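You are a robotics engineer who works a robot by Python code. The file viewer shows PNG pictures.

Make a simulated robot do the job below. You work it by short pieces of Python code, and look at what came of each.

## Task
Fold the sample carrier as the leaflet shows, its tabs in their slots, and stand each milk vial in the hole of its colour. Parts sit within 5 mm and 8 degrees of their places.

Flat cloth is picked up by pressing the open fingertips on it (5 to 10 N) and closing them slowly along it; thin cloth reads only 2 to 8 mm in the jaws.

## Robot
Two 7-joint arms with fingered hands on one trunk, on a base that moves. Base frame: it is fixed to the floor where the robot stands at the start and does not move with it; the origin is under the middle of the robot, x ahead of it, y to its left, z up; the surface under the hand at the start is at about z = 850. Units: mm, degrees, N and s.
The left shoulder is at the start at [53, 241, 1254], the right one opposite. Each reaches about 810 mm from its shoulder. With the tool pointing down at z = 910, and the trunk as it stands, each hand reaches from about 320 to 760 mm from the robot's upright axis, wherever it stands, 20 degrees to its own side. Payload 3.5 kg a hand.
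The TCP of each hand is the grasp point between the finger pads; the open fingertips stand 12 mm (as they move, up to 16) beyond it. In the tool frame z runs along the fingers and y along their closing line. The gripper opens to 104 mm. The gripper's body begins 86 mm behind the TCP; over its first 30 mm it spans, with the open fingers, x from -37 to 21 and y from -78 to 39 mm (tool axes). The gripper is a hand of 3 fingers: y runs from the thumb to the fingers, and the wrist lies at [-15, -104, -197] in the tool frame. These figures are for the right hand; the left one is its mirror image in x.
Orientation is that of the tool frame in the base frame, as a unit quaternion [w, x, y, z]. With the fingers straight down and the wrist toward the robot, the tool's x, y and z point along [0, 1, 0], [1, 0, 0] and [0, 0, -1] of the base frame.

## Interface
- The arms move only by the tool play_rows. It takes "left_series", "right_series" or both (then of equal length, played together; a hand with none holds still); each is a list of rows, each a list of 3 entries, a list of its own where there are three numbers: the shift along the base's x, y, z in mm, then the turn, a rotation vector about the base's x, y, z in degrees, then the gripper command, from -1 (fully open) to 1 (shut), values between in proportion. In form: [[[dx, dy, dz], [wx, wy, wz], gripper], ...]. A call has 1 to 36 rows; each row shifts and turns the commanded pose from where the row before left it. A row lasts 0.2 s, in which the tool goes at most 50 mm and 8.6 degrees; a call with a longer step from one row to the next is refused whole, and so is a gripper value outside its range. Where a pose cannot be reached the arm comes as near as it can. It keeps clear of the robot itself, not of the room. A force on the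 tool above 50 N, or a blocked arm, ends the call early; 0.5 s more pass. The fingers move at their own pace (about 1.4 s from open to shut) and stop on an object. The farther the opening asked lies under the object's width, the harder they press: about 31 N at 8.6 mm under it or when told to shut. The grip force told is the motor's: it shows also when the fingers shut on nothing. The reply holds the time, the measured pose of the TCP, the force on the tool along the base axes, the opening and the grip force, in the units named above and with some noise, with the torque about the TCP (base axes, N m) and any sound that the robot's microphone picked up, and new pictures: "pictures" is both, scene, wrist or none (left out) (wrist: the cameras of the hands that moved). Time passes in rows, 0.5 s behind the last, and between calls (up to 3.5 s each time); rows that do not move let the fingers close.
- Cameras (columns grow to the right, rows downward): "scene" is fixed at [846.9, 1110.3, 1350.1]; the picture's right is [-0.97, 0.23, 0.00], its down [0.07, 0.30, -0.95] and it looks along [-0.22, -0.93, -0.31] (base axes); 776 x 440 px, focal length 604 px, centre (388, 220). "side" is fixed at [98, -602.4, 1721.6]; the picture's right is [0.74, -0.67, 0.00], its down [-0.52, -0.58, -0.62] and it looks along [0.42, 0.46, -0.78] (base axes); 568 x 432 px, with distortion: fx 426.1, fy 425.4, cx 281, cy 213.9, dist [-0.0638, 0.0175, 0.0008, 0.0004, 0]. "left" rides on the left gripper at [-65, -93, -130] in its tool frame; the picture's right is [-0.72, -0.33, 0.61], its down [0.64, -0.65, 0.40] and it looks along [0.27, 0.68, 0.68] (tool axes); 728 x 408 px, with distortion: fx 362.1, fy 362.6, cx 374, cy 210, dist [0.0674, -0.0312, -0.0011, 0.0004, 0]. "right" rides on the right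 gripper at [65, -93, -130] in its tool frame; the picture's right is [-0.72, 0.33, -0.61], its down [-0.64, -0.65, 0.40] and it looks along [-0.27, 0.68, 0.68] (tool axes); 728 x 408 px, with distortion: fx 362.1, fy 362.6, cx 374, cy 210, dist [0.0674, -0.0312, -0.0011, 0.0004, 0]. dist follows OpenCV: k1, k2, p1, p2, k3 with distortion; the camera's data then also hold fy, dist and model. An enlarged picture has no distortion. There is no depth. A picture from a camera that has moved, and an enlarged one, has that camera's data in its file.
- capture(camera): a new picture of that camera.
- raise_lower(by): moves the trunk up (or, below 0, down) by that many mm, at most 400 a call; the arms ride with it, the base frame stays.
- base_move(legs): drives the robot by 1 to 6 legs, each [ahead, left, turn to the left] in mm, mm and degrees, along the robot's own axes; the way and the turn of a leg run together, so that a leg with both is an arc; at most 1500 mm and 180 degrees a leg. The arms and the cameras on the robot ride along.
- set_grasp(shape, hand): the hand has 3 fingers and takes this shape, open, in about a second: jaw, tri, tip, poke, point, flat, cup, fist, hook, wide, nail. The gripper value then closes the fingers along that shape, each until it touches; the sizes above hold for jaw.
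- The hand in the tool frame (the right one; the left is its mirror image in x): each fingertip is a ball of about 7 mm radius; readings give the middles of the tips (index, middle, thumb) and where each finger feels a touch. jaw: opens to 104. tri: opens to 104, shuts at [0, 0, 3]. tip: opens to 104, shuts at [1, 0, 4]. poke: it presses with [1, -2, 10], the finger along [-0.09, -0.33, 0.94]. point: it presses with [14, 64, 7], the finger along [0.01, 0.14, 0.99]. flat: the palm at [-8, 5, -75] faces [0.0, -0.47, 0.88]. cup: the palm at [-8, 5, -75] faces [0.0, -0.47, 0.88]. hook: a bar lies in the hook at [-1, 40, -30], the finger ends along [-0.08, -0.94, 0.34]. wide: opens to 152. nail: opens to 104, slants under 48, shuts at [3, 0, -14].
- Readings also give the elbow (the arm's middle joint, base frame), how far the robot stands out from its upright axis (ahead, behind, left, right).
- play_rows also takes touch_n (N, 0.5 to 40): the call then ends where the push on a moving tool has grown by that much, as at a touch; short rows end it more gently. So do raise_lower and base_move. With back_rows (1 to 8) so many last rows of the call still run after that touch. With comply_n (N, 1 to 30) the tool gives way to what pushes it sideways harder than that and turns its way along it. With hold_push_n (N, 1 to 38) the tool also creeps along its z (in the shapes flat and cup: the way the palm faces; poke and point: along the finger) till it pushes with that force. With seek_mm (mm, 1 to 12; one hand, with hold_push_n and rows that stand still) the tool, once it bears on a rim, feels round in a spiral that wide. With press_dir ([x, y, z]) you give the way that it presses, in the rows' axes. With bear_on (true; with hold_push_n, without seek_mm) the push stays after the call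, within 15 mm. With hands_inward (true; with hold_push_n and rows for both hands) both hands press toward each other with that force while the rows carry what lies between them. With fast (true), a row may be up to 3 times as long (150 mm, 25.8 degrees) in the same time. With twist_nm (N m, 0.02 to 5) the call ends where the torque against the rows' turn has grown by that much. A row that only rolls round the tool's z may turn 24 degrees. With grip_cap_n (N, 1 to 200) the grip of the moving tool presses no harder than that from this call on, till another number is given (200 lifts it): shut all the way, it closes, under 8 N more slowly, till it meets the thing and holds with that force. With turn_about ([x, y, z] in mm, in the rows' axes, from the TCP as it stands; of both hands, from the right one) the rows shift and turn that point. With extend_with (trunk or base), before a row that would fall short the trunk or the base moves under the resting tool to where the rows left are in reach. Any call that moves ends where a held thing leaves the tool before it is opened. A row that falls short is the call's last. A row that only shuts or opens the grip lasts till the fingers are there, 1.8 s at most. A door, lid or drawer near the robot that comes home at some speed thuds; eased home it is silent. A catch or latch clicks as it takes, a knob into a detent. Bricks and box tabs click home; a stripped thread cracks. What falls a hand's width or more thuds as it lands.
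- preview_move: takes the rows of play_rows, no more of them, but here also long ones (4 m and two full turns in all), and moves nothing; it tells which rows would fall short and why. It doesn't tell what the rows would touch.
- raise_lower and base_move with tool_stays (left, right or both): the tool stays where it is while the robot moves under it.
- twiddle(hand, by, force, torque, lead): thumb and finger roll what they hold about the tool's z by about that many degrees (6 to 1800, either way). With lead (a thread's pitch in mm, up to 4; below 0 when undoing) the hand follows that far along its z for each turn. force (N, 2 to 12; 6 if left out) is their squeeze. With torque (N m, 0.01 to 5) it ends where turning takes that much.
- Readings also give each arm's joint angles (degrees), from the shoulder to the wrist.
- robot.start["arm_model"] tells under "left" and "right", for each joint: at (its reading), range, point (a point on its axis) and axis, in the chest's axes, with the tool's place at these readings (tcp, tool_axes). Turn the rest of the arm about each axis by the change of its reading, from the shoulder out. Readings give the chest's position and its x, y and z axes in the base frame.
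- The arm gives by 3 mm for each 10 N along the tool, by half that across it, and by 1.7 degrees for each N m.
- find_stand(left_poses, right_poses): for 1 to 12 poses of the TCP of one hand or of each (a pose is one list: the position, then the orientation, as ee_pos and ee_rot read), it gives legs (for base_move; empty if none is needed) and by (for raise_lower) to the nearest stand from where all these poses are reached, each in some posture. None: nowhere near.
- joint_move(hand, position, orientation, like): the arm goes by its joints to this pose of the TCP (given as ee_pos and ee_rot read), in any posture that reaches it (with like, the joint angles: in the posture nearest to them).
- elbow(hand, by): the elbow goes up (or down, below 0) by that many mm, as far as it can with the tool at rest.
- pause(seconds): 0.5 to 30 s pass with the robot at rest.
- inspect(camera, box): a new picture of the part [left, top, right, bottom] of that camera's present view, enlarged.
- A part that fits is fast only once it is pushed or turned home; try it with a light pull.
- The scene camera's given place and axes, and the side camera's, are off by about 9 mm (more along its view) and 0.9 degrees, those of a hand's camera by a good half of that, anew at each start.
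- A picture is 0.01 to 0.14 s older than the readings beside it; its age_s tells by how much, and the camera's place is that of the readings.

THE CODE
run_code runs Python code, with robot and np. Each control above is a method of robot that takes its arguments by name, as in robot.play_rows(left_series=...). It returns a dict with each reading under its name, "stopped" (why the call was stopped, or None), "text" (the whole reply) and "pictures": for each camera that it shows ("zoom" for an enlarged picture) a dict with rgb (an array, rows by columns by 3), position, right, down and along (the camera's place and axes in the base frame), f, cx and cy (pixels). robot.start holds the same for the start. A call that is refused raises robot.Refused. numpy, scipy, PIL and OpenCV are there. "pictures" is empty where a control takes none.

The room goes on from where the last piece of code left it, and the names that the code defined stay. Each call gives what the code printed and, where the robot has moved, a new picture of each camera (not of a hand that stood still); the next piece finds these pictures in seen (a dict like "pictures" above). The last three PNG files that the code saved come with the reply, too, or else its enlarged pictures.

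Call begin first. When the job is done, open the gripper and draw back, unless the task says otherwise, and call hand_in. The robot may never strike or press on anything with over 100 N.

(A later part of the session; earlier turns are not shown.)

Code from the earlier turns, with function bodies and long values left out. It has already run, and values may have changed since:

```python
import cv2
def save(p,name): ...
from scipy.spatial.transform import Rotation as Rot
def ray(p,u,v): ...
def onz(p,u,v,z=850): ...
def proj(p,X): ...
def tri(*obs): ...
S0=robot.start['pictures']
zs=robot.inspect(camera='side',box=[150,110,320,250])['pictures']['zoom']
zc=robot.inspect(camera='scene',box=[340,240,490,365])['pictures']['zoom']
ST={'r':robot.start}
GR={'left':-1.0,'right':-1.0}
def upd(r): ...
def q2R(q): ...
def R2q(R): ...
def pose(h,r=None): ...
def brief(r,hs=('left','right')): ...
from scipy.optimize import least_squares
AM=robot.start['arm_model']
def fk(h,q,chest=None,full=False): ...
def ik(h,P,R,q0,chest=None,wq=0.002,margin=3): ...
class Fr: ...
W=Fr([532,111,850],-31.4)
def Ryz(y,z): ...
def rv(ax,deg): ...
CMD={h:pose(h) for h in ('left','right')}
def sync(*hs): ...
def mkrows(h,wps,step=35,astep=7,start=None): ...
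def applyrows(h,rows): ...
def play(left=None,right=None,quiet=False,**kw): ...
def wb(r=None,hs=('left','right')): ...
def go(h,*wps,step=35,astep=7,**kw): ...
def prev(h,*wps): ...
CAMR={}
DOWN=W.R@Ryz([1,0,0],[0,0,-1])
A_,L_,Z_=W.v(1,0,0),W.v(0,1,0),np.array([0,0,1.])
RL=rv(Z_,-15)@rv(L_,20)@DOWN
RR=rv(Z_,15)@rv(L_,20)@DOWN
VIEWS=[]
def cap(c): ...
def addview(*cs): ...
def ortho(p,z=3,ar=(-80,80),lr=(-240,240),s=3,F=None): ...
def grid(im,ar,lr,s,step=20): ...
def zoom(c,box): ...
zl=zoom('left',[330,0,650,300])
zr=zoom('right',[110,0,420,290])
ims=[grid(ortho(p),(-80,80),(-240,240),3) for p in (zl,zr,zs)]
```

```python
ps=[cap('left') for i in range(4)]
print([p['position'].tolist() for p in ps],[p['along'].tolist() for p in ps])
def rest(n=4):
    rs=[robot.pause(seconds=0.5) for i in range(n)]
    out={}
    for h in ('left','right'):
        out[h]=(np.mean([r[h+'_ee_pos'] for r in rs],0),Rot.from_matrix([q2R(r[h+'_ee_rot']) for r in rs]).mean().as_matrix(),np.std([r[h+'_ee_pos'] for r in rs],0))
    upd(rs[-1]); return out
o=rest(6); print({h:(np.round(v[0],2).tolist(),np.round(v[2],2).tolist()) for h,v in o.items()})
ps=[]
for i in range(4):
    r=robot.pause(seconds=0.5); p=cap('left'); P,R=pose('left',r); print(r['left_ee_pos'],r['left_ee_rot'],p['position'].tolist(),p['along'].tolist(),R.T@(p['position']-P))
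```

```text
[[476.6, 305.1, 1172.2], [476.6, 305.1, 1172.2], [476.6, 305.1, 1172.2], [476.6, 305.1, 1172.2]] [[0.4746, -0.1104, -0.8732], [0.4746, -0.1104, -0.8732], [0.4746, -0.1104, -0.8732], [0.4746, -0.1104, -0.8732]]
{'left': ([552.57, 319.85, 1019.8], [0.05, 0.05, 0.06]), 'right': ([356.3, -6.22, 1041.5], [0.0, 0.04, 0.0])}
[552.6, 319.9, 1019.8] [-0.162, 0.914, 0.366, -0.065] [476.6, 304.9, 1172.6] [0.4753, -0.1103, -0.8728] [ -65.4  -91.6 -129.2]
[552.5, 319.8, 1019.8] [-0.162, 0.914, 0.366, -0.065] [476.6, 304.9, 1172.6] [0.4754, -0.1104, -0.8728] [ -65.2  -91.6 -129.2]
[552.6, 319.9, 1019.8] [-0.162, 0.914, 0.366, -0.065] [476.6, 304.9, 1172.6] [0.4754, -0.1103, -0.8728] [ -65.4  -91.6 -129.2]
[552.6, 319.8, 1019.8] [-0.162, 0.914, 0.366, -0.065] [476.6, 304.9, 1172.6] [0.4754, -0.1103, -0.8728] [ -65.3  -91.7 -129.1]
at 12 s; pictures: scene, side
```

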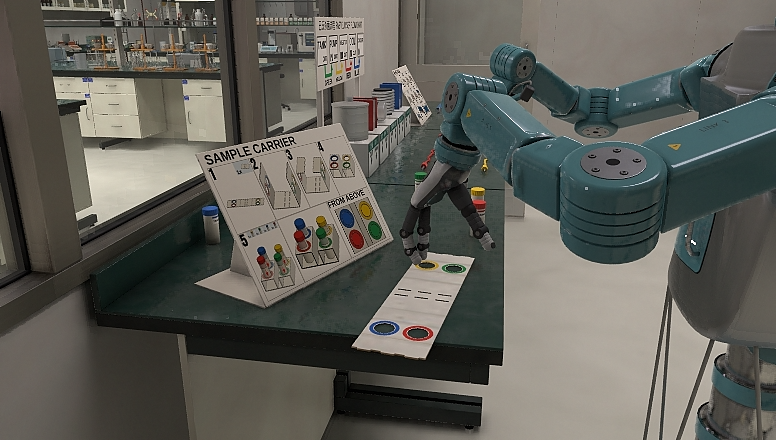

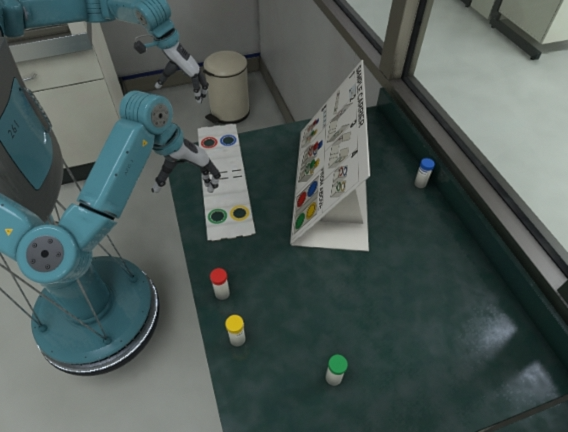

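```python
VIEWS=[]
def snap(c):
    robot.pause(seconds=0.5)
    p=cap(c); VIEWS.append(p); return p
snap('left'); snap('right')
def mir(yaw,pitch,roll,h):
    s=1 if h=='left' else -1
    return rv(Z_,s*yaw)@rv(L_,pitch)@rv(A_,s*roll)@DOWN
plan=[((-60,130,100),(-15,10,0)),((-110,130,110),(-45,-15,0)),((-120,150,230),(-20,0,0)),((-40,200,130),(-70,15,0)),((-30,140,140),(10,35,0))]
for (a,l,z),ypr in plan:
    wl=(W.p(a,l+20,z),mir(*ypr,'left')); wr=(W.p(a-10,-l,z+10),mir(*ypr,'right'))
    t=robot.preview_move(left_series=mkrows('left',[wl],1e9,170),right_series=mkrows('right',[wr],1e9,170))['text']
    print(t.split('\n')[0])
    if 'every row is in reach' not in t: print(t); continue
    play(left=mkrows('left',[wl]),right=mkrows('right',[wr]))
    snap('left'); snap('right')
def sheet(ps,cols=2,sc=0.6):
    ims=[cv2.resize(p['rgb'] if isinstance(p,dict) else p,None,fx=sc,fy=sc,interpolation=cv2.INTER_AREA) for p in ps]
    H=max(i.shape[0] for i in ims); Wd=max(i.shape[1] for i in ims)
    out=np.zeros((H*((len(ims)+cols-1)//cols),Wd*cols,3),np.uint8)
    for k,i in enumerate(ims): out[k//cols*H:k//cols*H+i.shape[0],k%cols*Wd:k%cols*Wd+i.shape[1]]=i
    return out
save(sheet(VIEWS,4,0.45),'a.png')
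```

```text
every row is in reach
  >> ["left joints allow a turn about the tool's z of: [110.0, -130.0]", "right joints allow a turn about the tool's z of: [140.0, -120.0]"]
t=14.3 stopped=None
 left: W [-60.9 149.  100.8] err [-0.9 -1.   0.8] [-0.  -0.1  0. ] F [-0.5  0.3  0.3] T [-0.01, 0.04, -0.01] w 103.5 gf 0.1 q [ 66  37 -68 102  49 -78  44]
 right: W [ -70.7 -130.9  110.7] err [-0.7 -0.9  0.7] [ 0.2 -0.1  0.1] F [-0.2 -0.1  0.5] T [0.0, -0.02, -0.05] w 103.8 gf 0.2 q [ 56  33 -54 105  43 -87  40]
every row is in reach
  >> ["left joints allow a turn about the tool's z of: [200.0, -90.0]", "right joints allow a turn about the tool's z of: [90.0, -200.0]"]
t=16.9 stopped=None
 left: W [-110.7  149.3  109.9] err [-0.7 -0.7 -0.1] [-0.1 -0.3 -0.1] F [-0.1 -0.3 -0.5] T [-0.0, -0.01, 0.01] w 103.5 gf 0.1 q [ 54  59 -68 120  49 -37  21]
 right: W [-119.6 -130.9  120.2] err [ 0.4 -0.9  0.2] [ 0.1 -0.2  0.2] F [0.3 0.3 0.2] T [0.03, 0.02, -0.05] w 103.8 gf 0.0 q [ 41  55 -51 124  48 -47  17]
every row is in reach
  >> ["left joints allow a turn about the tool's z of: [210.0, -150.0]", "right joints allow a turn about the tool's z of: [120.0, -210.0]"]
t=19.4 stopped=None
 left: W [-119.   169.5  230.3] err [ 1.  -0.5  0.3] [-0.   0.2  0. ] F [ 1.5 -0.  -0.1] T [0.02, 0.01, 0.0] w 103.5 gf 0.0 q [ 74  51 -61 127  58 -84  49]
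 right: W [-129.1 -151.5  241.3] err [ 0.9 -1.5  1.3] [ 0.1 -0.1 -0. ] F [-0.1  0.3  0.2] T [0.02, 0.01, 0.04] w 103.8 gf 0.0 q [ 64  44 -46 130  55 -96  47]
every row is in reach
  >> ["left joints allow a turn about the tool's z of: [60.0, -190.0]", "right joints allow a turn about the tool's z of: [200.0, -70.0]"]
t=22.6 stopped=None
 left: W [-41.1 218.1 131.1] err [-1.1 -1.9  1.1] [-0.4  0.2 -0.1] F [0.4 0.  0.6] T [0.02, -0.03, 0.01] w 103.5 gf 0.0 q [ 74  39 -66  80  84 -78 -34]
 right: W [ -49.9 -198.3  139.8] err [ 0.1  1.7 -0.2] [ 0.1 -0.2  0. ] F [-0.1 -1.  -0.2] T [0.01, -0.01, 0.01] w 103.8 gf 0.1 q [ 66  37 -53  86  77 -86 -31]
every row is in reach
  >> ["left joints allow a turn about the tool's z of: [70.0, -50.0]", "right joints allow a turn about the tool's z of: [60.0, -80.0]"]
t=26.5 stopped=None
 left: W [-29.6 158.7 139.2] err [ 0.4 -1.3 -0.8] [-0.1 -0.  -0. ] F [0.5 0.5 0.7] T [0.01, 0.02, -0.01] w 103.5 gf 0.1 q [ 80  22 -71  65  70 -95  49]
 right: W [ -38.8 -141.1  150.7] err [ 1.2 -1.1  0.7] [ 0.   0.1 -0. ] F [-0.1  0.6  0.5] T [-0.02, -0.02, -0.01] w 103.8 gf 0.1 q [  74   20  -57   70   60 -104   50]
at 28 s; pictures: scene, right, left, side, a.png
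```

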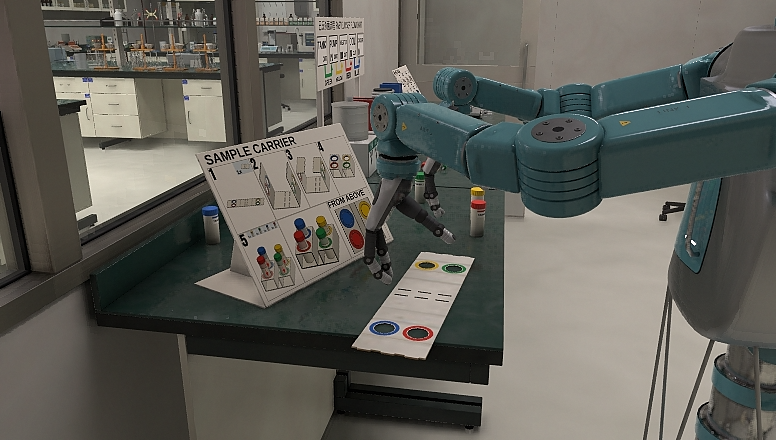

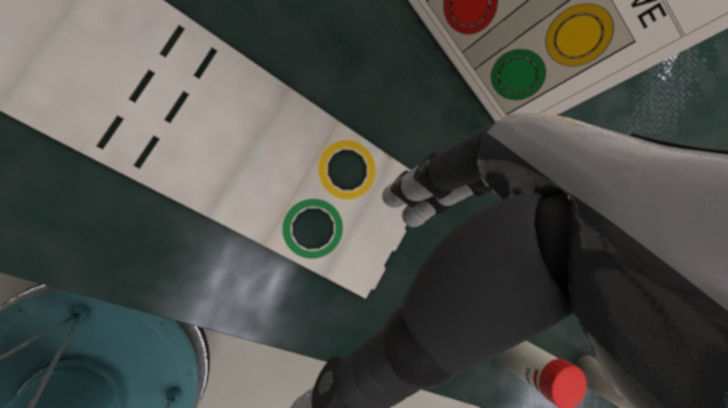

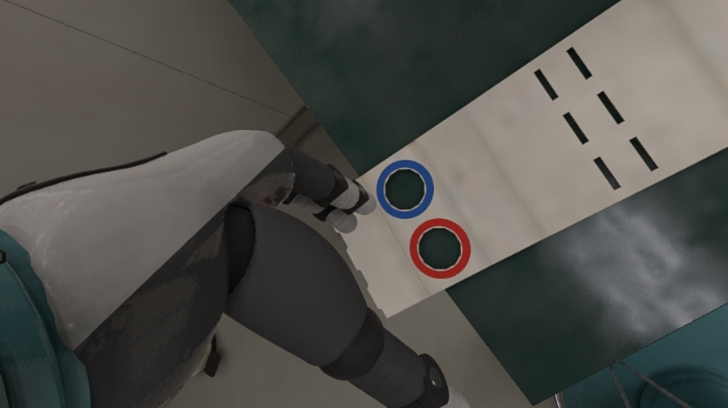

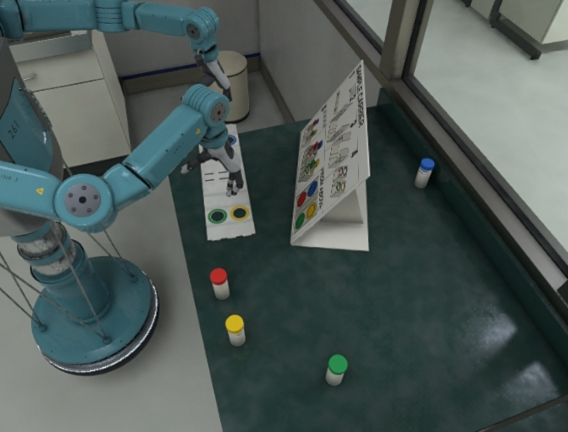

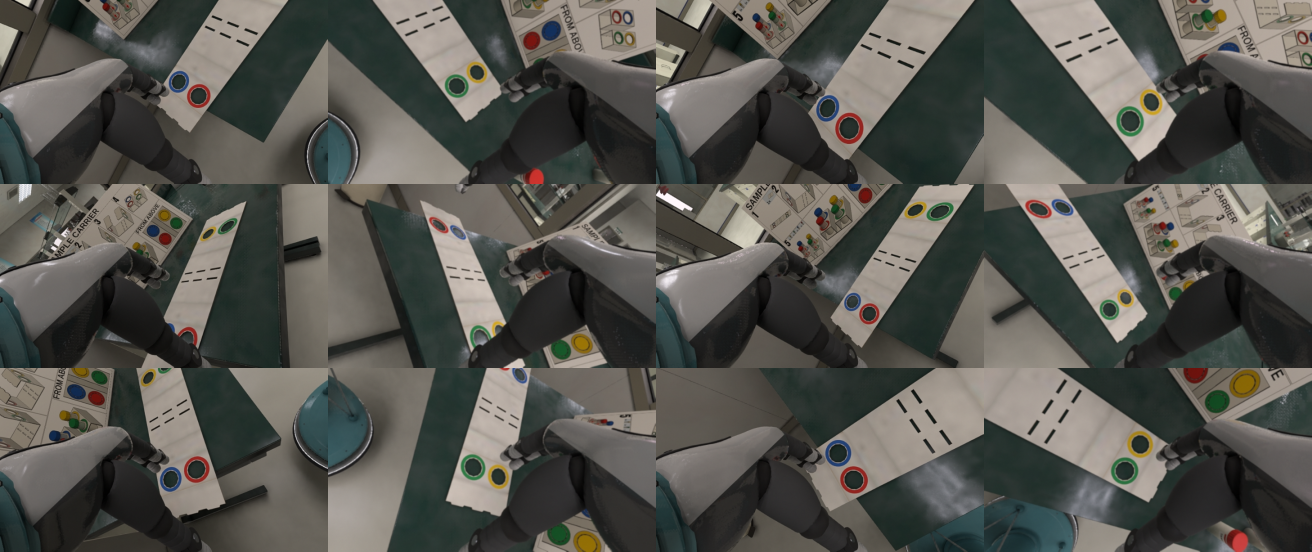

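```python
from scipy import ndimage as ndi
def colmask(im,c):
    hsv=cv2.cvtColor(im,cv2.COLOR_RGB2HSV).astype(int); H,S,V=hsv[...,0],hsv[...,1],hsv[...,2]
    if c=='red': return ((H<8)|(H>170))&(S>130)&(V>50)
    if c=='blue': return (H>100)&(H<125)&(S>110)&(V>50)
    if c=='yellow': return (H>15)&(H<32)&(S>140)&(V>70)
    if c=='green': return (H>55)&(H<80)&(S>115)&(V>62)
def feats(p,F=None,z=3,ar=(-100,100),lr=(-240,260),s=3):
    F=F or W
    im=ortho(p,z,ar,lr,s,F); out={}
    toX=lambda x,y:F.p(ar[1]-y/s,lr[1]-x/s,z)
    for c in ('red','blue','yellow','green'):
        m=colmask(im,c).astype(np.uint8); m=cv2.morphologyEx(m,cv2.MORPH_OPEN,np.ones((3,3),np.uint8))
        cs,_=cv2.findContours(m,cv2.RETR_EXTERNAL,cv2.CHAIN_APPROX_NONE)
        for ct in cs:
            if len(ct)<200: continue
            (x,y),(e1,e2),an=cv2.fitEllipse(ct); A=cv2.contourArea(ct)
            if 42*s<min(e1,e2) and max(e1,e2)<58*s and abs(A/(np.pi*e1*e2/4)-1)<0.02 and cv2.contourArea(cv2.convexHull(ct))/A<1.03:
                out[c]=(proj(p,toX(x,y))[0],(e1/s,e2/s))
    g=cv2.cvtColor(im,cv2.COLOR_RGB2GRAY).astype(float)
    bg=ndi.grey_closing(g,size=(31,31)); dk=(bg-g)/np.maximum(bg,1)
    lab,n=ndi.label((dk>0.4)&(bg>70)); sl=[]
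    for i,o in enumerate(ndi.find_objects(lab)):
        hh=(o[0].stop-o[0].start)/s; ww=(o[1].stop-o[1].start)/s
        if 21<hh<30 and 3<ww<9:
            y,x=ndi.center_of_mass(lab==i+1); X=toX(x,y)
            sl.append((F.inv(X),proj(p,X)[0],hh,(lab==i+1).sum()/s/s/hh))
    if len(sl)==6:
        ml=np.mean([q[0][1] for q in sl])
        for side,sg in (('L',1),('R',-1)):
            ss=sorted([q for q in sl if (q[0][1]-ml)*sg>0],key=lambda q:q[0][0])
            for k,q in enumerate(ss): out[f's{side}{k}']=(q[1],(q[2],q[3]))
    return out
zs['cam']='side'; zc['cam']='scene'
ALL=VIEWS+[zs,zc]
FE=[feats(p) if p['cam']!='scene' else feats(p,z=13) for p in ALL]
for p,f in zip(ALL,FE): print(p['cam'],list(f), np.round([v[1] for v in f.values()][:1]+[v[1] for v in f.values()][-1:],1).tolist())
COR={c:np.zeros(6) for c in ('left','right','side','scene')}
def fix(p,cor=None):
    if p.get('fixed'): return p
    c=(cor or COR)[p['cam']]; M=np.stack([p['right'],p['down'],p['along']],1)
    q=dict(p); q['position']=np.array(p['position'])+M@c[:3]; M=M@Rot.from_rotvec(np.radians(c[3:])).as_matrix()
    q['right'],q['down'],q['along']=M[:,0],M[:,1],M[:,2]; q['fixed']=True; return q
def model(d):
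    hl,ha,sl,sa=d
    m={'red':(-ha,hl),'blue':(ha,hl),'green':(-ha,-hl),'yellow':(ha,-hl)}
    for k in range(3): m[f'sL{k}']=((k-1)*sa,sl); m[f'sR{k}']=((k-1)*sa,-sl)
    return m
def res(x):
    cor={c:x[8+6*i:14+6*i] for i,c in enumerate(('left','right','side','scene'))}
    F=Fr(x[:3],x[3]); m=model(x[4:8]); r=[]
    for p,f in zip(ALL,FE):
        q=fix(p,cor)
        for k,(uv,_) in f.items():
            r+=list((proj(q,F.p(*m[k],0))[0]-uv)/(0.5 if p['cam'] in('left','right') else 1))
    for c in cor:
        s=1 if c in('left','right') else 1.7
        r+=list(cor[c][:3]/(4*s))+list(cor[c][3:]/(0.4*s))
    return np.array(r)
x0=np.r_[W.p(-5,15,3),-31.4,143.5,28.5,12,38.5,np.zeros(24)]
sol=least_squares(res,x0,loss='soft_l1'); x=sol.x
print('rms',np.sqrt(np.mean(sol.fun**2))); print(np.round(x[:8],2).tolist()); print(np.round(x[8:].reshape(4,6),2).tolist())
sd_=np.sqrt(np.diag(np.linalg.inv(sol.jac.T@sol.jac))); print(np.round(sd_[:20],2).tolist())
```

```text
left ['red', 'blue', 'sL0', 'sL1', 'sL2', 'sR0', 'sR1', 'sR2'] [[48.0, 48.3], [24.7, 4.3]]
right ['yellow', 'green', 'sL0', 'sL1', 'sL2', 'sR0', 'sR1', 'sR2'] [[49.5, 49.8], [25.3, 4.0]]
left ['red', 'blue', 'sL0', 'sL1', 'sL2', 'sR0', 'sR1', 'sR2'] [[47.8, 48.2], [24.7, 4.3]]
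right ['yellow', 'green', 'sL0', 'sL1', 'sL2', 'sR0', 'sR1', 'sR2'] [[49.8, 50.1], [25.7, 4.0]]
left ['yellow', 'sL0', 'sL1', 'sL2', 'sR0', 'sR1', 'sR2'] [[44.2, 47.2], [24.3, 4.0]]
right ['red', 'sL0', 'sL1', 'sL2', 'sR0', 'sR1', 'sR2'] [[47.9, 49.9], [24.7, 3.5]]
left ['red', 'blue', 'yellow', 'green', 'sL0', 'sL1', 'sL2', 'sR0', 'sR1', 'sR2'] [[47.9, 48.3], [24.7, 4.2]]
right ['red', 'blue', 'yellow', 'green', 'sL0', 'sL1', 'sL2', 'sR0', 'sR1', 'sR2'] [[49.1, 49.8], [25.0, 3.7]]
left ['red', 'blue', 'yellow', 'sL0', 'sL1', 'sL2', 'sR0', 'sR1', 'sR2'] [[47.8, 48.1], [24.7, 4.1]]
right ['yellow', 'green', 'sL0', 'sL1', 'sL2', 'sR0', 'sR1', 'sR2'] [[49.6, 49.8], [25.3, 3.6]]
left ['red', 'blue', 'sL0', 'sL1', 'sL2', 'sR0', 'sR1', 'sR2'] [[48.5, 48.5], [25.0, 4.4]]
right ['yellow', 'green'] [[49.9, 50.1], [48.6, 48.8]]
side ['red', 'blue', 'yellow', 'green', 'sL0', 'sL1', 'sL2', 'sR0', 'sR1', 'sR2'] [[48.7, 49.1], [25.7, 4.3]]
scene ['red', 'blue', 'yellow', 'green', 'sL0', 'sL1', 'sL2', 'sR0', 'sR1', 'sR2'] [[50.9, 51.3], [26.7, 4.9]]
rms 1.10652500986068
[535.95, 121.16, 854.01, -31.53, 144.06, 29.12, 12.28, 39.12]
[[-4.95, -1.67, -8.54, 0.8, -0.35, 0.49], [-2.38, -3.13, 1.88, -0.59, 0.37, -0.05], [1.85, -0.64, -2.44, 0.16, 0.15, -0.12], [0.52, 5.26, -0.09, -0.42, 0.31, 0.02]]
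[0.24, 0.22, 0.46, 0.08, 0.19, 0.13, 0.08, 0.11, 0.68, 0.8, 0.56, 0.12, 0.1, 0.07, 0.6, 0.63, 0.58, 0.1, 0.08, 0.08]
at 28 s; pictures: none, as the robot has not moved
```

```python
def res2(x,pv=True):
    cor={c:x[8+6*i:14+6*i] for i,c in enumerate(('left','right','side','scene'))}
    F=Fr(x[:3],x[3]); m=model(x[4:8]); r=[]
    for j,(p,f) in enumerate(zip(ALL,FE)):
        e=x[32+6*j:38+6*j]
        q=fix(p,{p['cam']:cor[p['cam']]+e})
        for k,(uv,_) in f.items():
            r+=list((proj(q,F.p(*m[k],0))[0]-uv)/(0.25 if p['cam'] in('left','right') else 0.7))
        r+=list(e[:3]/0.6)+list(e[3:]/0.12)
    for c in cor:
        s=1 if c in('left','right') else 1.7
        r+=list(cor[c][:3]/(4*s))+list(cor[c][3:]/(0.4*s))
    return np.array(r)
sol=least_squares(res2,np.r_[x,np.zeros(6*len(ALL))],loss='soft_l1'); x2=sol.x
print('rms',np.sqrt(np.mean(sol.fun**2))); print(np.round(x2[:8],2).tolist()); print(np.round(x2[8:32].reshape(4,6),2).tolist())
print(np.round(x2[32:].reshape(-1,6),2).tolist())
for i,c in enumerate(('left','right','side','scene')): COR[c]=x2[8+6*i:14+6*i]
W0=W; W=Fr([x2[0],x2[1],851],x2[3]); A_,L_=W.v(1,0,0),W.v(0,1,0); DOWN=W.R@Ryz([1,0,0],[0,0,-1])
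zt=x2[2]-851
ims=[ortho(fix(p),zt) for p in (zl,zr)]
def stretch(im):
    g=im.astype(float); return np.clip((g-110)*3.2,0,255).astype(np.uint8)
save(np.vstack([grid(stretch(i),(-80,80),(-240,240),3) for i in ims]),'a.png')
# fingertip check
for h in ('left','right'):
    p=fix(zoom(h,[290,140,440,260] if h=='left' else [330,140,480,260])); P,R=pose(h); im=p['rgb'].copy()
    for t in ST['r'][h+'_fingertips']:
        X=P+R@np.array(t); uv=proj(p,X)[0]; rad=7*p['f']/((X-p['position'])@p['along'])
        cv2.circle(im,tuple(int(v) for v in uv),int(rad),(0,255,0),1)
    save(im,h+'.png')
```

```text
rms 0.3617742445516849
[535.52, 121.36, 852.47, -31.48, 144.17, 29.05, 12.31, 39.05]
[[-4.84, -1.1, -7.34, 0.76, -0.18, 0.41], [-0.63, -0.54, 3.44, -0.31, -0.1, -0.02], [2.22, -0.12, -2.66, 0.13, 0.12, -0.16], [0.9, 8.24, 1.84, -0.35, 0.31, -0.02]]
[[-0.03, 0.46, -0.76, -0.04, 0.02, -0.01], [0.34, 0.28, 0.17, -0.12, 0.08, 0.05], [-0.07, 0.73, 0.31, -0.06, -0.05, -0.01], [-0.22, -0.21, -0.03, 0.05, -0.04, -0.0], [0.35, -0.03, -0.06, -0.0, 0.07, 0.02], [0.17, 0.35, 0.19, -0.06, -0.01, -0.08], [0.02, -0.08, 0.27, 0.0, -0.04, 0.06], [0.16, 0.01, -0.02, -0.02, 0.07, -0.05], [-0.13, -0.58, 0.15, 0.06, 0.0, 0.0], [-0.06, -0.32, -0.2, 0.08, -0.01, 0.1], [-0.17, -0.39, -0.24, 0.08, -0.01, -0.02], [-0.44, -0.1, -0.04, 0.02, -0.1, -0.01], [0.02, -0.0, -0.02, 0.0, 0.0, -0.0], [0.01, 0.04, 0.01, -0.01, 0.01, -0.0]]
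at 28 s; pictures: a.png, left.png, right.png
```

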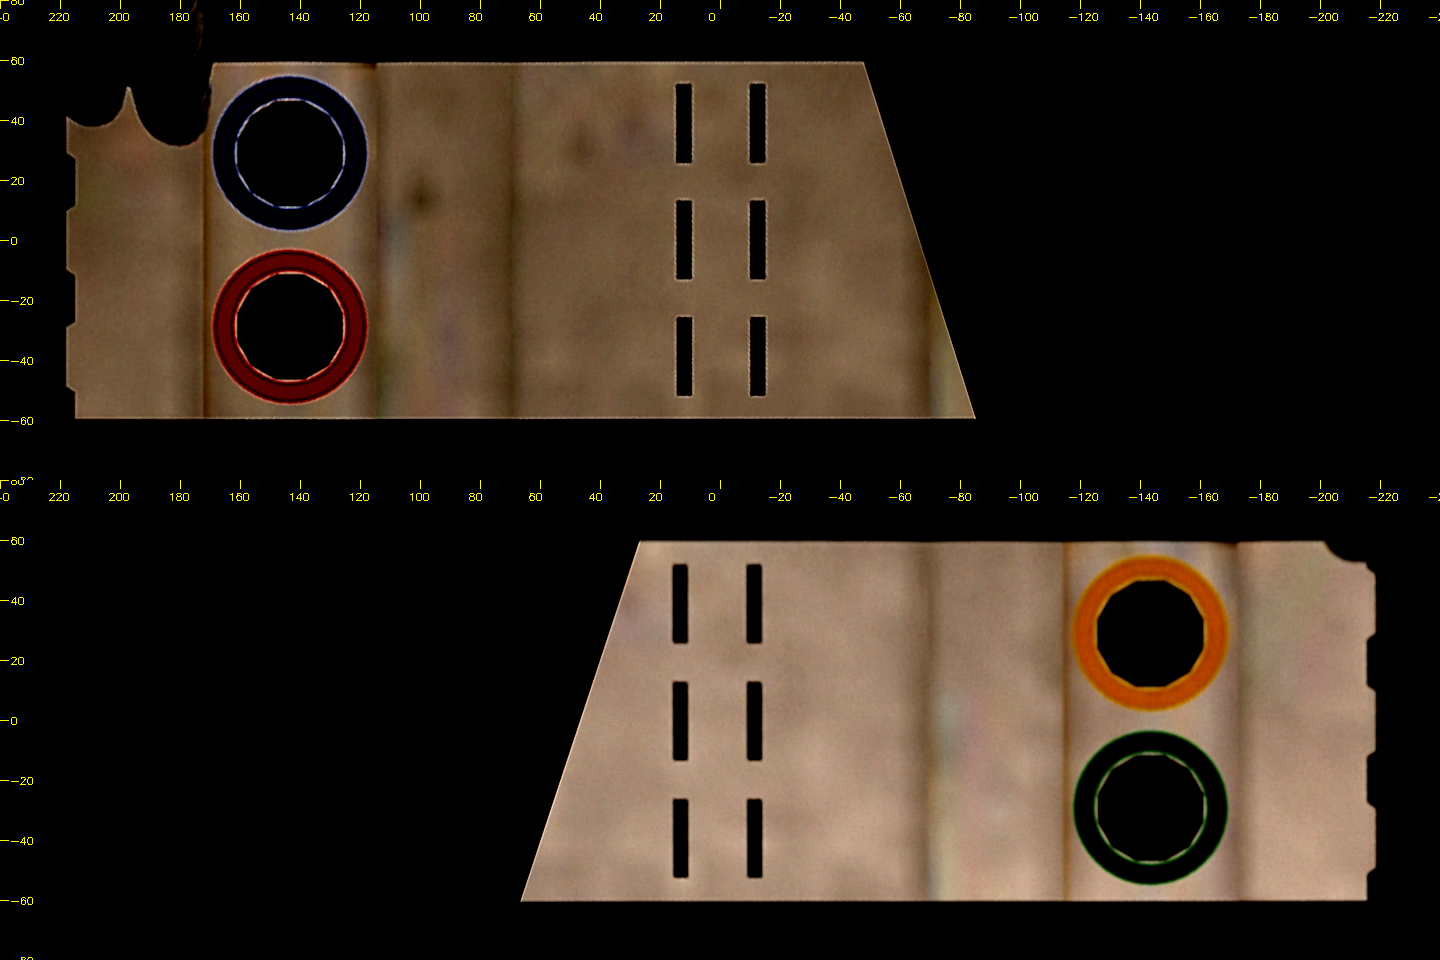

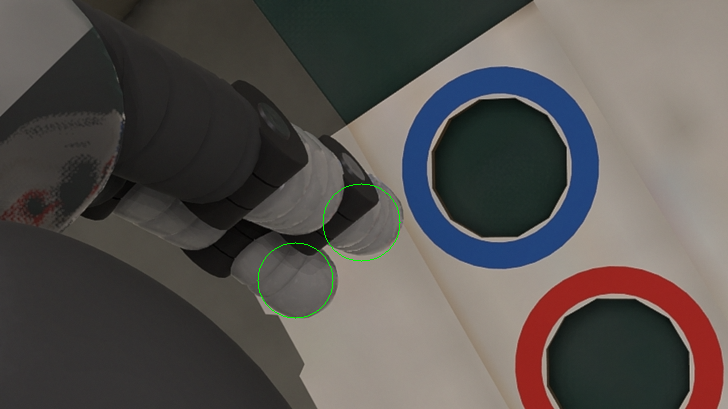

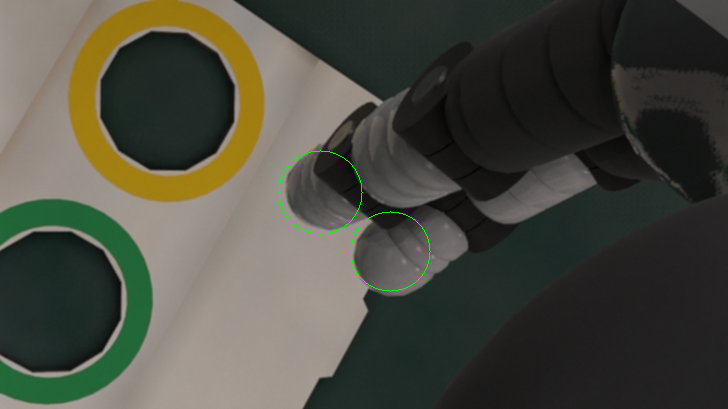

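```python
W=Fr([x2[0],x2[1],850],x2[3])
def chain(s,t1,t2,t3):
    c1=np.array([70.*s,1.5]); an=np.radians(np.cumsum([t1,t2,t3])); d=np.stack([s*np.cos(an),np.sin(an)],1)
    c2=c1+45*d[0]; c3=c2+57.5*d[1]; tip=c3+45.8*d[2]
    return np.array([c1,c2,c3,tip]),d
def pinchR(s,phi,tilt=0,F=None):
    F=F or W; a=np.radians(phi)
    d=np.array([0,s*np.cos(a),np.sin(a)]); n=np.array([0,-s*np.sin(a),np.cos(a)])
    z=np.cos(np.radians(tilt))*np.array([1.,0,0])-np.sin(np.radians(tilt))*d
    return F.R@Ryz(n,z)
cp0=np.array(ST['r']['chest position']); cA0=np.array(ST['r']['chest axes']).T
print(W.inv(cp0),W.inv([*ST['r']['robot x, y, heading'][:2],0]))
p=fix(VIEWS[0]); print('table corner',W.inv(onz(p,586,315)),'front',W.inv(onz(p,728,90)),'end',W.inv(onz(p,462,246)))
p=fix(VIEWS[1]); print('front',W.inv(onz(p,0,92)),W.inv(onz(p,305,372)))
rng=np.random.default_rng(0)
def margin(h,q):
    rg=np.array(AM[h]['range']); return np.minimum(q-rg[:,0],rg[:,1]-q).min()
for back in (0,80,160):
  for dz in (0,-120):
    ch=(cp0-back*A_+dz*Z_,cA0); q=np.array(ST['r']['left_joint angles']); out=[]
    for phi in (200,180,150,120,90,70):
        c,d=chain(1,90,0,phi-90); pt=c[2]+25*d[2]
        q,e=ik('left',W.p(-50,*pt),pinchR(1,phi),q,ch,wq=0.02); out.append((phi,round(e,1),np.round(q).astype(int).tolist()))
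    print(back,dz)
    for o in out[::2]+out[-1:]: print('   ',o)
```

```text
[-534.2   -8.2  406.6] [-567.5  -12.7 -850. ]
table corner [-167.4  143.     0. ] front [-145.7  -41.9    0. ] end [-62.1 156.8   0. ]
front [-155.6   25.3    0. ] [-115.2 -286.7    0. ]
0 0
    (200, np.float64(42.7), [0, -20, -21, 110, -34, -59, 169])
    (150, np.float64(44.3), [-3, -20, -6, 113, 20, -50, 169])
    (90, np.float64(30.8), [-3, -20, 5, 102, 81, -45, 169])
    (70, np.float64(0.0), [2, 13, -22, 103, 130, -13, 169])
0 -120
    (200, np.float64(34.3), [13, -20, -30, 120, -40, -84, 169])
    (150, np.float64(72.7), [5, -20, -6, 127, 18, -67, 169])
    (90, np.float64(70.1), [-2, -20, -2, 112, 83, -38, 169])
    (70, np.float64(0.0), [20, 33, -39, 123, 150, 17, 169])
80 0
    (200, np.float64(45.2), [16, -20, -14, 94, -29, -56, 169])
    (150, np.float64(43.5), [14, -20, 0, 96, 20, -50, 169])
    (90, np.float64(28.0), [14, -20, 11, 85, 79, -46, 169])
    (70, np.float64(0.1), [16, 9, -21, 86, 132, -17, 169])
80 -120
    (200, np.float64(38.5), [26, -20, -21, 105, -32, -79, 169])
    (150, np.float64(69.4), [22, -20, 1, 109, 19, -67, 169])
    (90, np.float64(66.8), [16, -20, 5, 94, 83, -41, 169])
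    (70, np.float64(0.0), [32, 28, -40, 106, 155, 10, 169])
160 0
    (200, np.float64(48.8), [32, -20, -6, 73, -26, -50, 169])
    (150, np.float64(37.2), [32, -20, 7, 74, 19, -45, 169])
    (90, np.float64(16.0), [33, -20, 21, 65, 72, -48, 169])
    (70, np.float64(9.4), [34, -20, 26, 58, 88, -51, 169])
160 -120
    (200, np.float64(43.0), [39, -20, -12, 85, -26, -70, 169])
    (150, np.float64(60.9), [39, -20, 8, 86, 19, -63, 169])
    (90, np.float64(55.0), [35, -20, 15, 73, 78, -45, 169])
    (70, np.float64(0.1), [43, 21, -41, 85, 156, 0, 169])
at 28 s; pictures: none, as the robot has not moved
```

```python
def iks(h,P,R,ch=None,n=14,seed=0):
    rg=np.array(AM[h]['range']); rng=np.random.default_rng(seed); out=[]
    for i in range(n):
        q0=np.r_[rng.uniform(0,80),rng.uniform(0,70),rng.uniform(-80,30),rng.uniform(60,120),rng.uniform(rg[4:,0],rg[4:,1])]
        q,e=ik(h,P,R,q0,ch,wq=0.01)
        if e<0.5: out.append(q)
    return out
ch=(cp0-120*A_,cA0)
for opt in (0,180):
  for phi in (90,135,180,225,270):
    c,d=chain(1,90,max(0,phi-180),min(90,phi-90)); pt=c[2]+25*d[2]
    R=pinchR(1,phi)@rv([0,0,1],opt)
    qs=iks('left',W.p(-50,*pt),R,ch)
    qs.sort(key=lambda q:-margin('left',q))
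    print(opt,phi,len(qs))
    for q in qs[:3]:
        pts=fk('left',q,ch,True)[2]; print('     ',np.round(q).astype(int),'elbow',W.inv(pts[3]).round(),'wrist',W.inv(pts[5]).round())
```

```text
0 90 11
      [ 52  31 -76  83 -78 -19  45] elbow [-434.  367.  225.] wrist [-247.  174.  144.]
      [ 35  23 -47  83 -48  -1  -5] elbow [-478.  332.  167.] wrist [-247.  174.  144.]
      [ 35  22 -46  83   5  -1 -59] elbow [-479.  330.  165.] wrist [-247.  174.  144.]
0 135 6
      [  76   27 -101   90   -1  -37  -40] elbow [-373.  345.  306.] wrist [-247.  115.  206.]
      [ 43  20 -53  90  11 -40 -95] elbow [-444.  314.  186.] wrist [-247.  115.  206.]
      [ 42  18 -51  90  11 -40 -98] elbow [-448.  309.  180.] wrist [-247.  115.  206.]
0 180 11
      [  78   12 -104   80   18  -65  -84] elbow [-352.  270.  307.] wrist [-247.   30.  208.]
      [  52   10  -67   80   -1  -69 -113] elbow [-408.  259.  208.] wrist [-247.   30.  208.]
      [  48    8  -60   80   -5  -68 -118] elbow [-419.  250.  195.] wrist [-247.   30.  208.]
0 225 10
      [  50  -16  -62   40  -34  -75 -135] elbow [-429.  125.  212.] wrist [-247.  -73.  133.]
      [ 47 -18 -55  40 138  73  42] elbow [-437.  119.  207.] wrist [-247.  -73.  133.]
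      [  44  -20  -46   40  -50  -71 -141] elbow [-446.  112.  203.] wrist [-247.  -73.  133.]
0 270 0
180 90 6
      [ 48  -9 -67  47 126  88  13] elbow [-427.  163.  197.] wrist [-247.  -34.  114.]
      [  51   -8  -73   47  -47  -91 -165] elbow [-419.  167.  205.] wrist [-247.  -34.  114.]
      [ 36 -19 -32  47  90  73   7] elbow [-470.  123.  176.] wrist [-247.  -34.  114.]
180 135 0
180 180 0
180 225 8
      [ 52   1 -99  32  83  67 -62] elbow [-420.  212.  194.] wrist [-247.   96.    6.]
      [  52    1 -100   32  -95  -67  118] elbow [-419.  211.  195.] wrist [-247.   96.    6.]
      [  43    0  -65   32 -133  -58  122] elbow [-443.  207.  173.] wrist [-247.   96.    6.]
180 270 10
      [ 54  12 -95  51 -97 -36  73] elbow [-413.  269.  203.] wrist [-247.  117.   37.]
      [  46   11  -77   51   64   28 -103] elbow [-435.  266.  182.] wrist [-247.  117.   37.]
      [  42   10  -66   51 -132  -24   84] elbow [-448.  260.  169.] wrist [-247.  117.   37.]
at 28 s; pictures: none, as the robot has not moved
```

```python
RD=rv(Z_,80)@DOWN
wl=(W.p(-150,260,150),mir(-45,5,0,'left')); wr=(W.p(5,-3,40),RD)
prev('left',wl); prev('right',(W.p(-10,-40,110),RD),wr)
go('left',wl)
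go('right',(W.p(-10,-40,110),RD),wr)
r=go('right',(W.p(5,-3,5),None),step=3,touch_n=3)
print(r['text'])
P,R=pose('right'); print([W.inv(P+R@np.array(t)) for t in r['right_fingertips']])
```

```text
left preview: every row is in reach
left fingertips at the last pose, as now bent (base frame): [[550.0, 363.0, 991.0], [566.0, 367.0, 990.0], [528.0, 478.0, 1003.0]]
right preview: every row is in reach
right fingertips at the last pose, as now bent (base frame): [[572.0, 162.0, 888.0], [585.0, 151.0, 887.0], [499.0, 70.0, 888.0]]
  >> ["left joints allow a turn about the tool's z of: [180.0, -150.0]"]
t=29.8 stopped=None
 left: W [-151.4  259.1  148.7] err [-1.4 -0.9 -1.3] [-0.  -0.   0.2] F [-0.1 -0.9 -0.5] T [-0.0, 0.02, 0.02] w 103.5 gf 0.0 q [ 63  73 -64 122  79 -59   2]
  >> ["right joints allow a turn about the tool's z of: [130.0, -10.0]"]
t=33.7 stopped=None
 right: W [ 5.4 -5.9 41.3] err [ 0.4 -2.9  1.3] [-0.   0.2 -0.1] F [-0.1 -0.2  0.5] T [-0.01, 0.01, 0.04] w 103.8 gf 0.0 q [ 65   4 -56  45  76 -65 -54]
  >> ["right joints allow a turn about the tool's z of: [130.0, 0.0]", "stopped in row 11 (right hand): the force on the tool changed by as much as was asked; the commanded pose now lies on the row's line, as far along as the tool got"]
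t=36.5 stopped=stopped in row 11 (right hand): the force on the tool changed by as much as was asked; the commanded pose now lies on the row's line, as far along as the tool got
 right: W [ 5.9 -4.5 13.7] err [0. 0. 0.] [0. 0. 0.] F [-0.3 -0.2  0.7] T [0.08, -0.03, -0.02] w 103.7 gf 0.0 q [ 64   1 -55  38  77 -62 -60]
t: 36.5
left_ee_pos: [541.4, 421.9, 998.8]
left_ee_rot: [-0.044, 0.992, 0.12, -0.006]
left_force: [0.8, 0.5, 0.4]
left_wrist_torque: [-0.01, 0.01, 0.0]
left_gripper_width: 103.5
left_finger_force: 0.1
left_shape: jaw
left_fingertips: [[-5.4, 58.3, 3.8], [11.3, 59.2, 4.1], [0.1, -59.1, 2.4]]
left_joint angles: [63.4, 72.5, -63.6, 121.6, 79.2, -59.2, 1.8]
left_elbow: [448.7, 779.0, 1205.1]
right_ee_pos: [538.2, 114.4, 863.7]
right_ee_rot: [0.0, 0.355, 0.935, 0.001]
right_force: [-0.4, 0.0, 0.7]
right_wrist_torque: [0.05, -0.07, -0.02]
right_gripper_width: 103.7
right_finger_force: 0.0
right_shape: jaw
right_fingertips: [[5.8, 57.8, 3.0], [-10.9, 59.4, 3.5], [-0.7, -59.8, 2.1]]
right_touch: [-, [-8.7, 62.2, 11.8], -]
right_joint angles: [64.1, 1.2, -54.7, 38.0, 76.8, -61.9, -59.8]
right_elbow: [205.5, 55.5, 1112.3]
right joints allow a turn about the tool's z of: [130.0, 0.0]
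trunk travel left (down, up): [-350.0, 404.0]
robot x, y, heading: [44.9, 407.0, -30.9]
stands out: [622.0, 240.0, 590.0, 306.0]
chest position: [75.6, 393.0, 1256.2]
chest axes: [[0.8543, -0.5119, -0.0908], [0.514, 0.8578, 0.0], [0.0779, -0.0467, 0.9959]]
stopped in row 11 (right hand): the force on the tool changed by as much as was asked; the commanded pose now lies on the row's line, as far along as the tool got
[array([10.3, 53.4, 10.8]), array([27.1, 52. , 10.3]), array([ -3.9, -63.5,  11.5])]
at 36 s; pictures: scene, right, left, side
```

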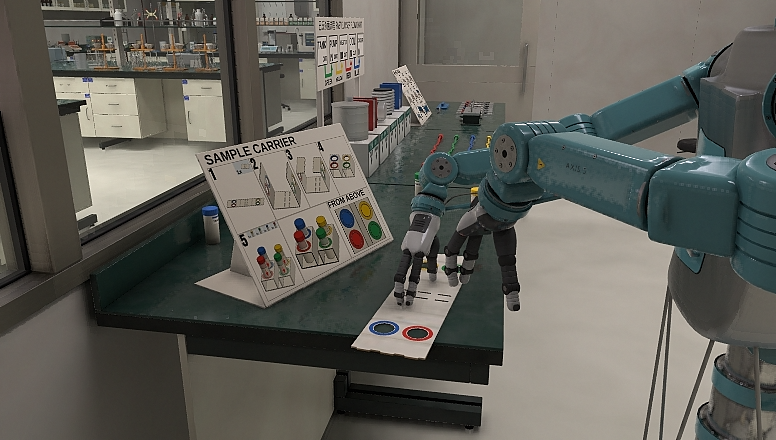

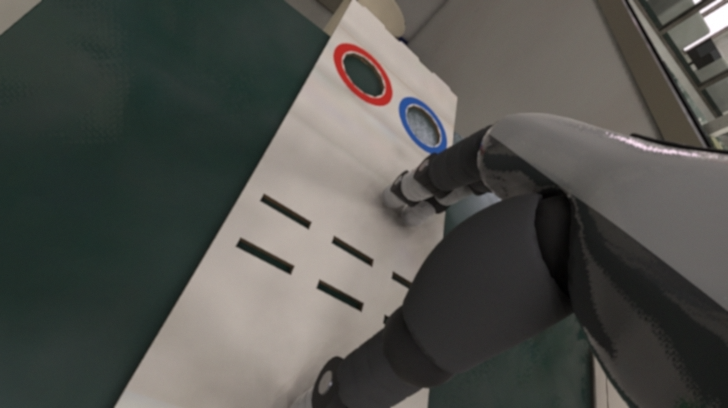

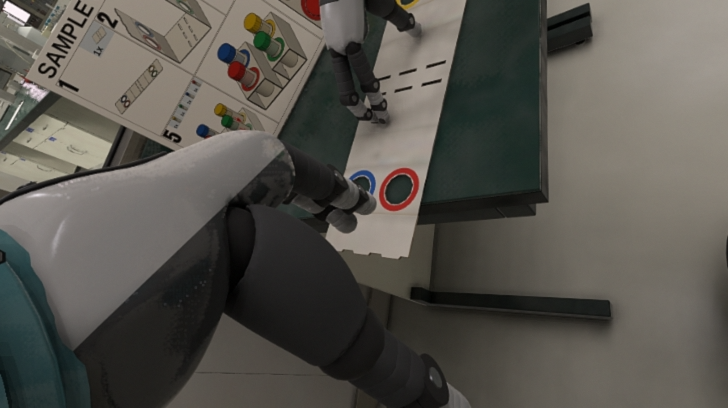

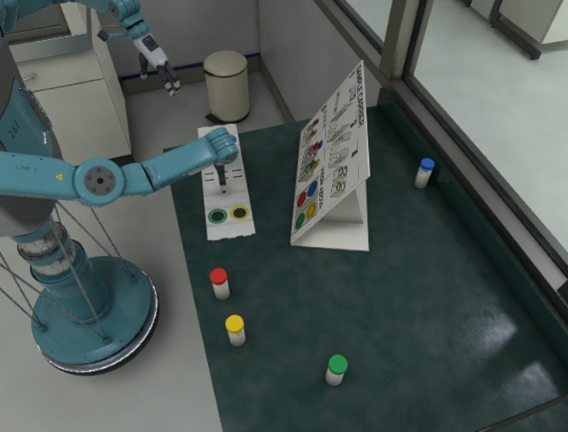

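```python
r=go('right',(CMD['right'][0]-2.8*Z_,RD,None,3),(None,None,None,2))
print(r.get('right_touch'))
r=go('right',(CMD['right'][0]-30*A_,None),(None,None,None,2),step=4)
print(r.get('right_touch'))
def show(c,F=None,z=2.5,ar=(-200,100),lr=(-260,260),s=2,name='a.png'):
    p=fix(cap(c)) if isinstance(c,str) else fix(c)
    save(grid(ortho(p,z,ar,lr,s,F),ar,lr,s),name); return p
p=show('left')
```

```text
>> ["right joints allow a turn about the tool's z of: [130.0, 0.0]"]
t=37.6 stopped=None
 right: W [ 5.6 -6.  13.2] err [-0.4 -1.5  2.3] [ 0.4 -0.2 -0.1] F [ 0.6 -1.3  6. ] T [0.3, -0.1, 0.0] w 104.0 gf 0.0 q [ 64   1 -54  38  77 -62 -60]
[None, [-9.2, 62.0, 11.0], None]
  >> ["right joints allow a turn about the tool's z of: [140.0, -20.0]"]
t=39.9 stopped=None
 right: W [-23.4  -3.7  13.7] err [0.7 0.8 2.8] [ 0.6 -0.1 -0.2] F [2.3 0.9 3.5] T [0.25, -0.1, -0.07] w 103.7 gf 0.0 q [ 58   8 -56  56  73 -62 -49]
[None, [-9.1, 62.5, 11.4], None]
at 40 s; pictures: scene, right, side, a.png
```

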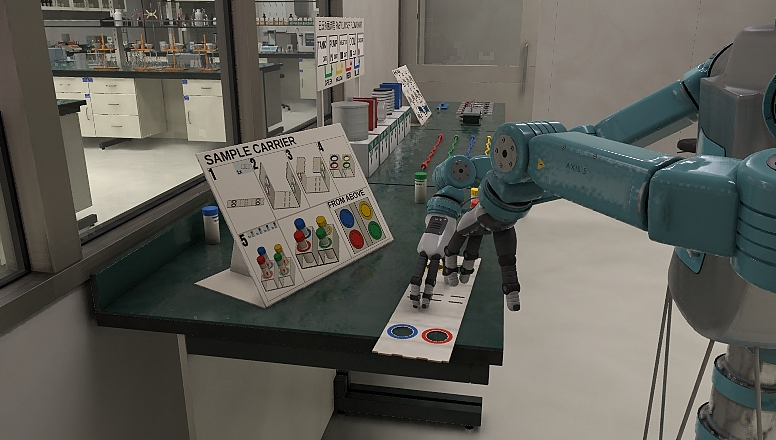

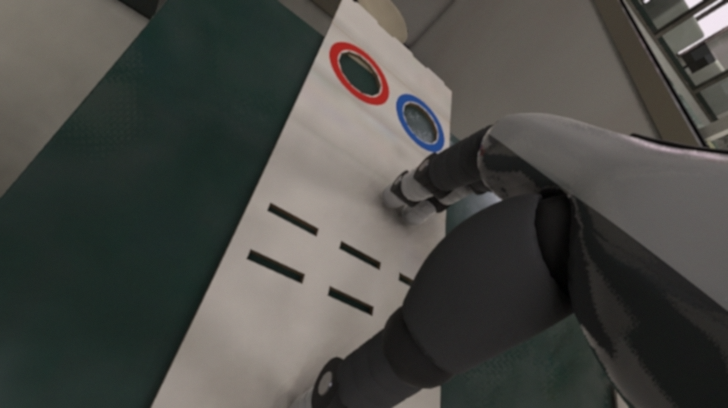

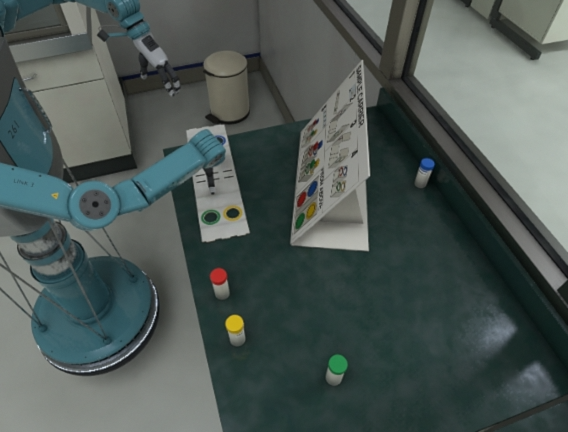

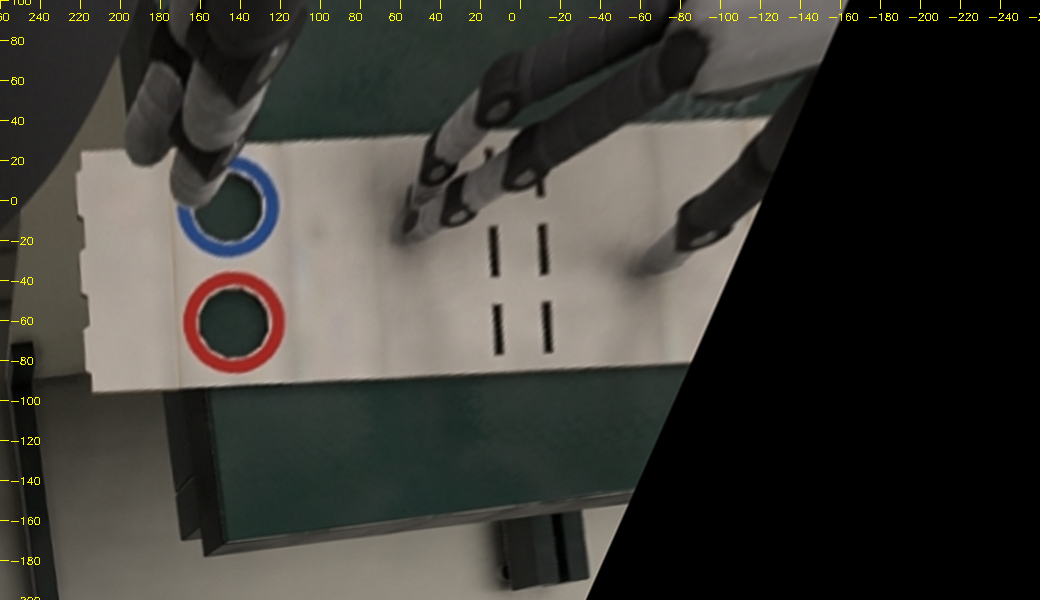

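```python
r=go('right',(CMD['right'][0]-0.3*Z_,rv(A_,1.7)@CMD['right'][1],None,3),(None,None,None,2))
print(r.get('right_touch'))
r=go('right',(CMD['right'][0]-35*A_,rv(Z_,-3)@CMD['right'][1]),(None,None,None,2),step=4)
print(r.get('right_touch'))
p=show('left')
```

```text
>> ["right joints allow a turn about the tool's z of: [140.0, -20.0]"]
t=41.2 stopped=None
 right: W [-25.1  -4.1  11.7] err [-1.   0.5  1.1] [ 0.  -0.5  0.1] F [-0.6  0.4  4.6] T [0.12, -0.02, 0.04] w 103.9 gf 0.1 q [ 58   8 -56  56  74 -62 -51]
[None, [-8.4, 60.6, 11.7], [0.9, -60.4, 8.7]]
  >> ["right joints allow a turn about the tool's z of: [130.0, -40.0]"]
t=43.5 stopped=None
 right: W [-58.2  -5.   13.7] err [ 0.9 -0.4  3.1] [-0.2 -0.4  0.3] F [ 1.9 -1.8  4. ] T [-0.18, 0.06, 0.11] w 94.6 gf 0.0 q [ 53  14 -57  72  68 -61 -38]
[None, [-7.5, 61.9, 11.0], [2.8, -62.4, 8.1]]
at 44 s; pictures: scene, right, side, a.png
```

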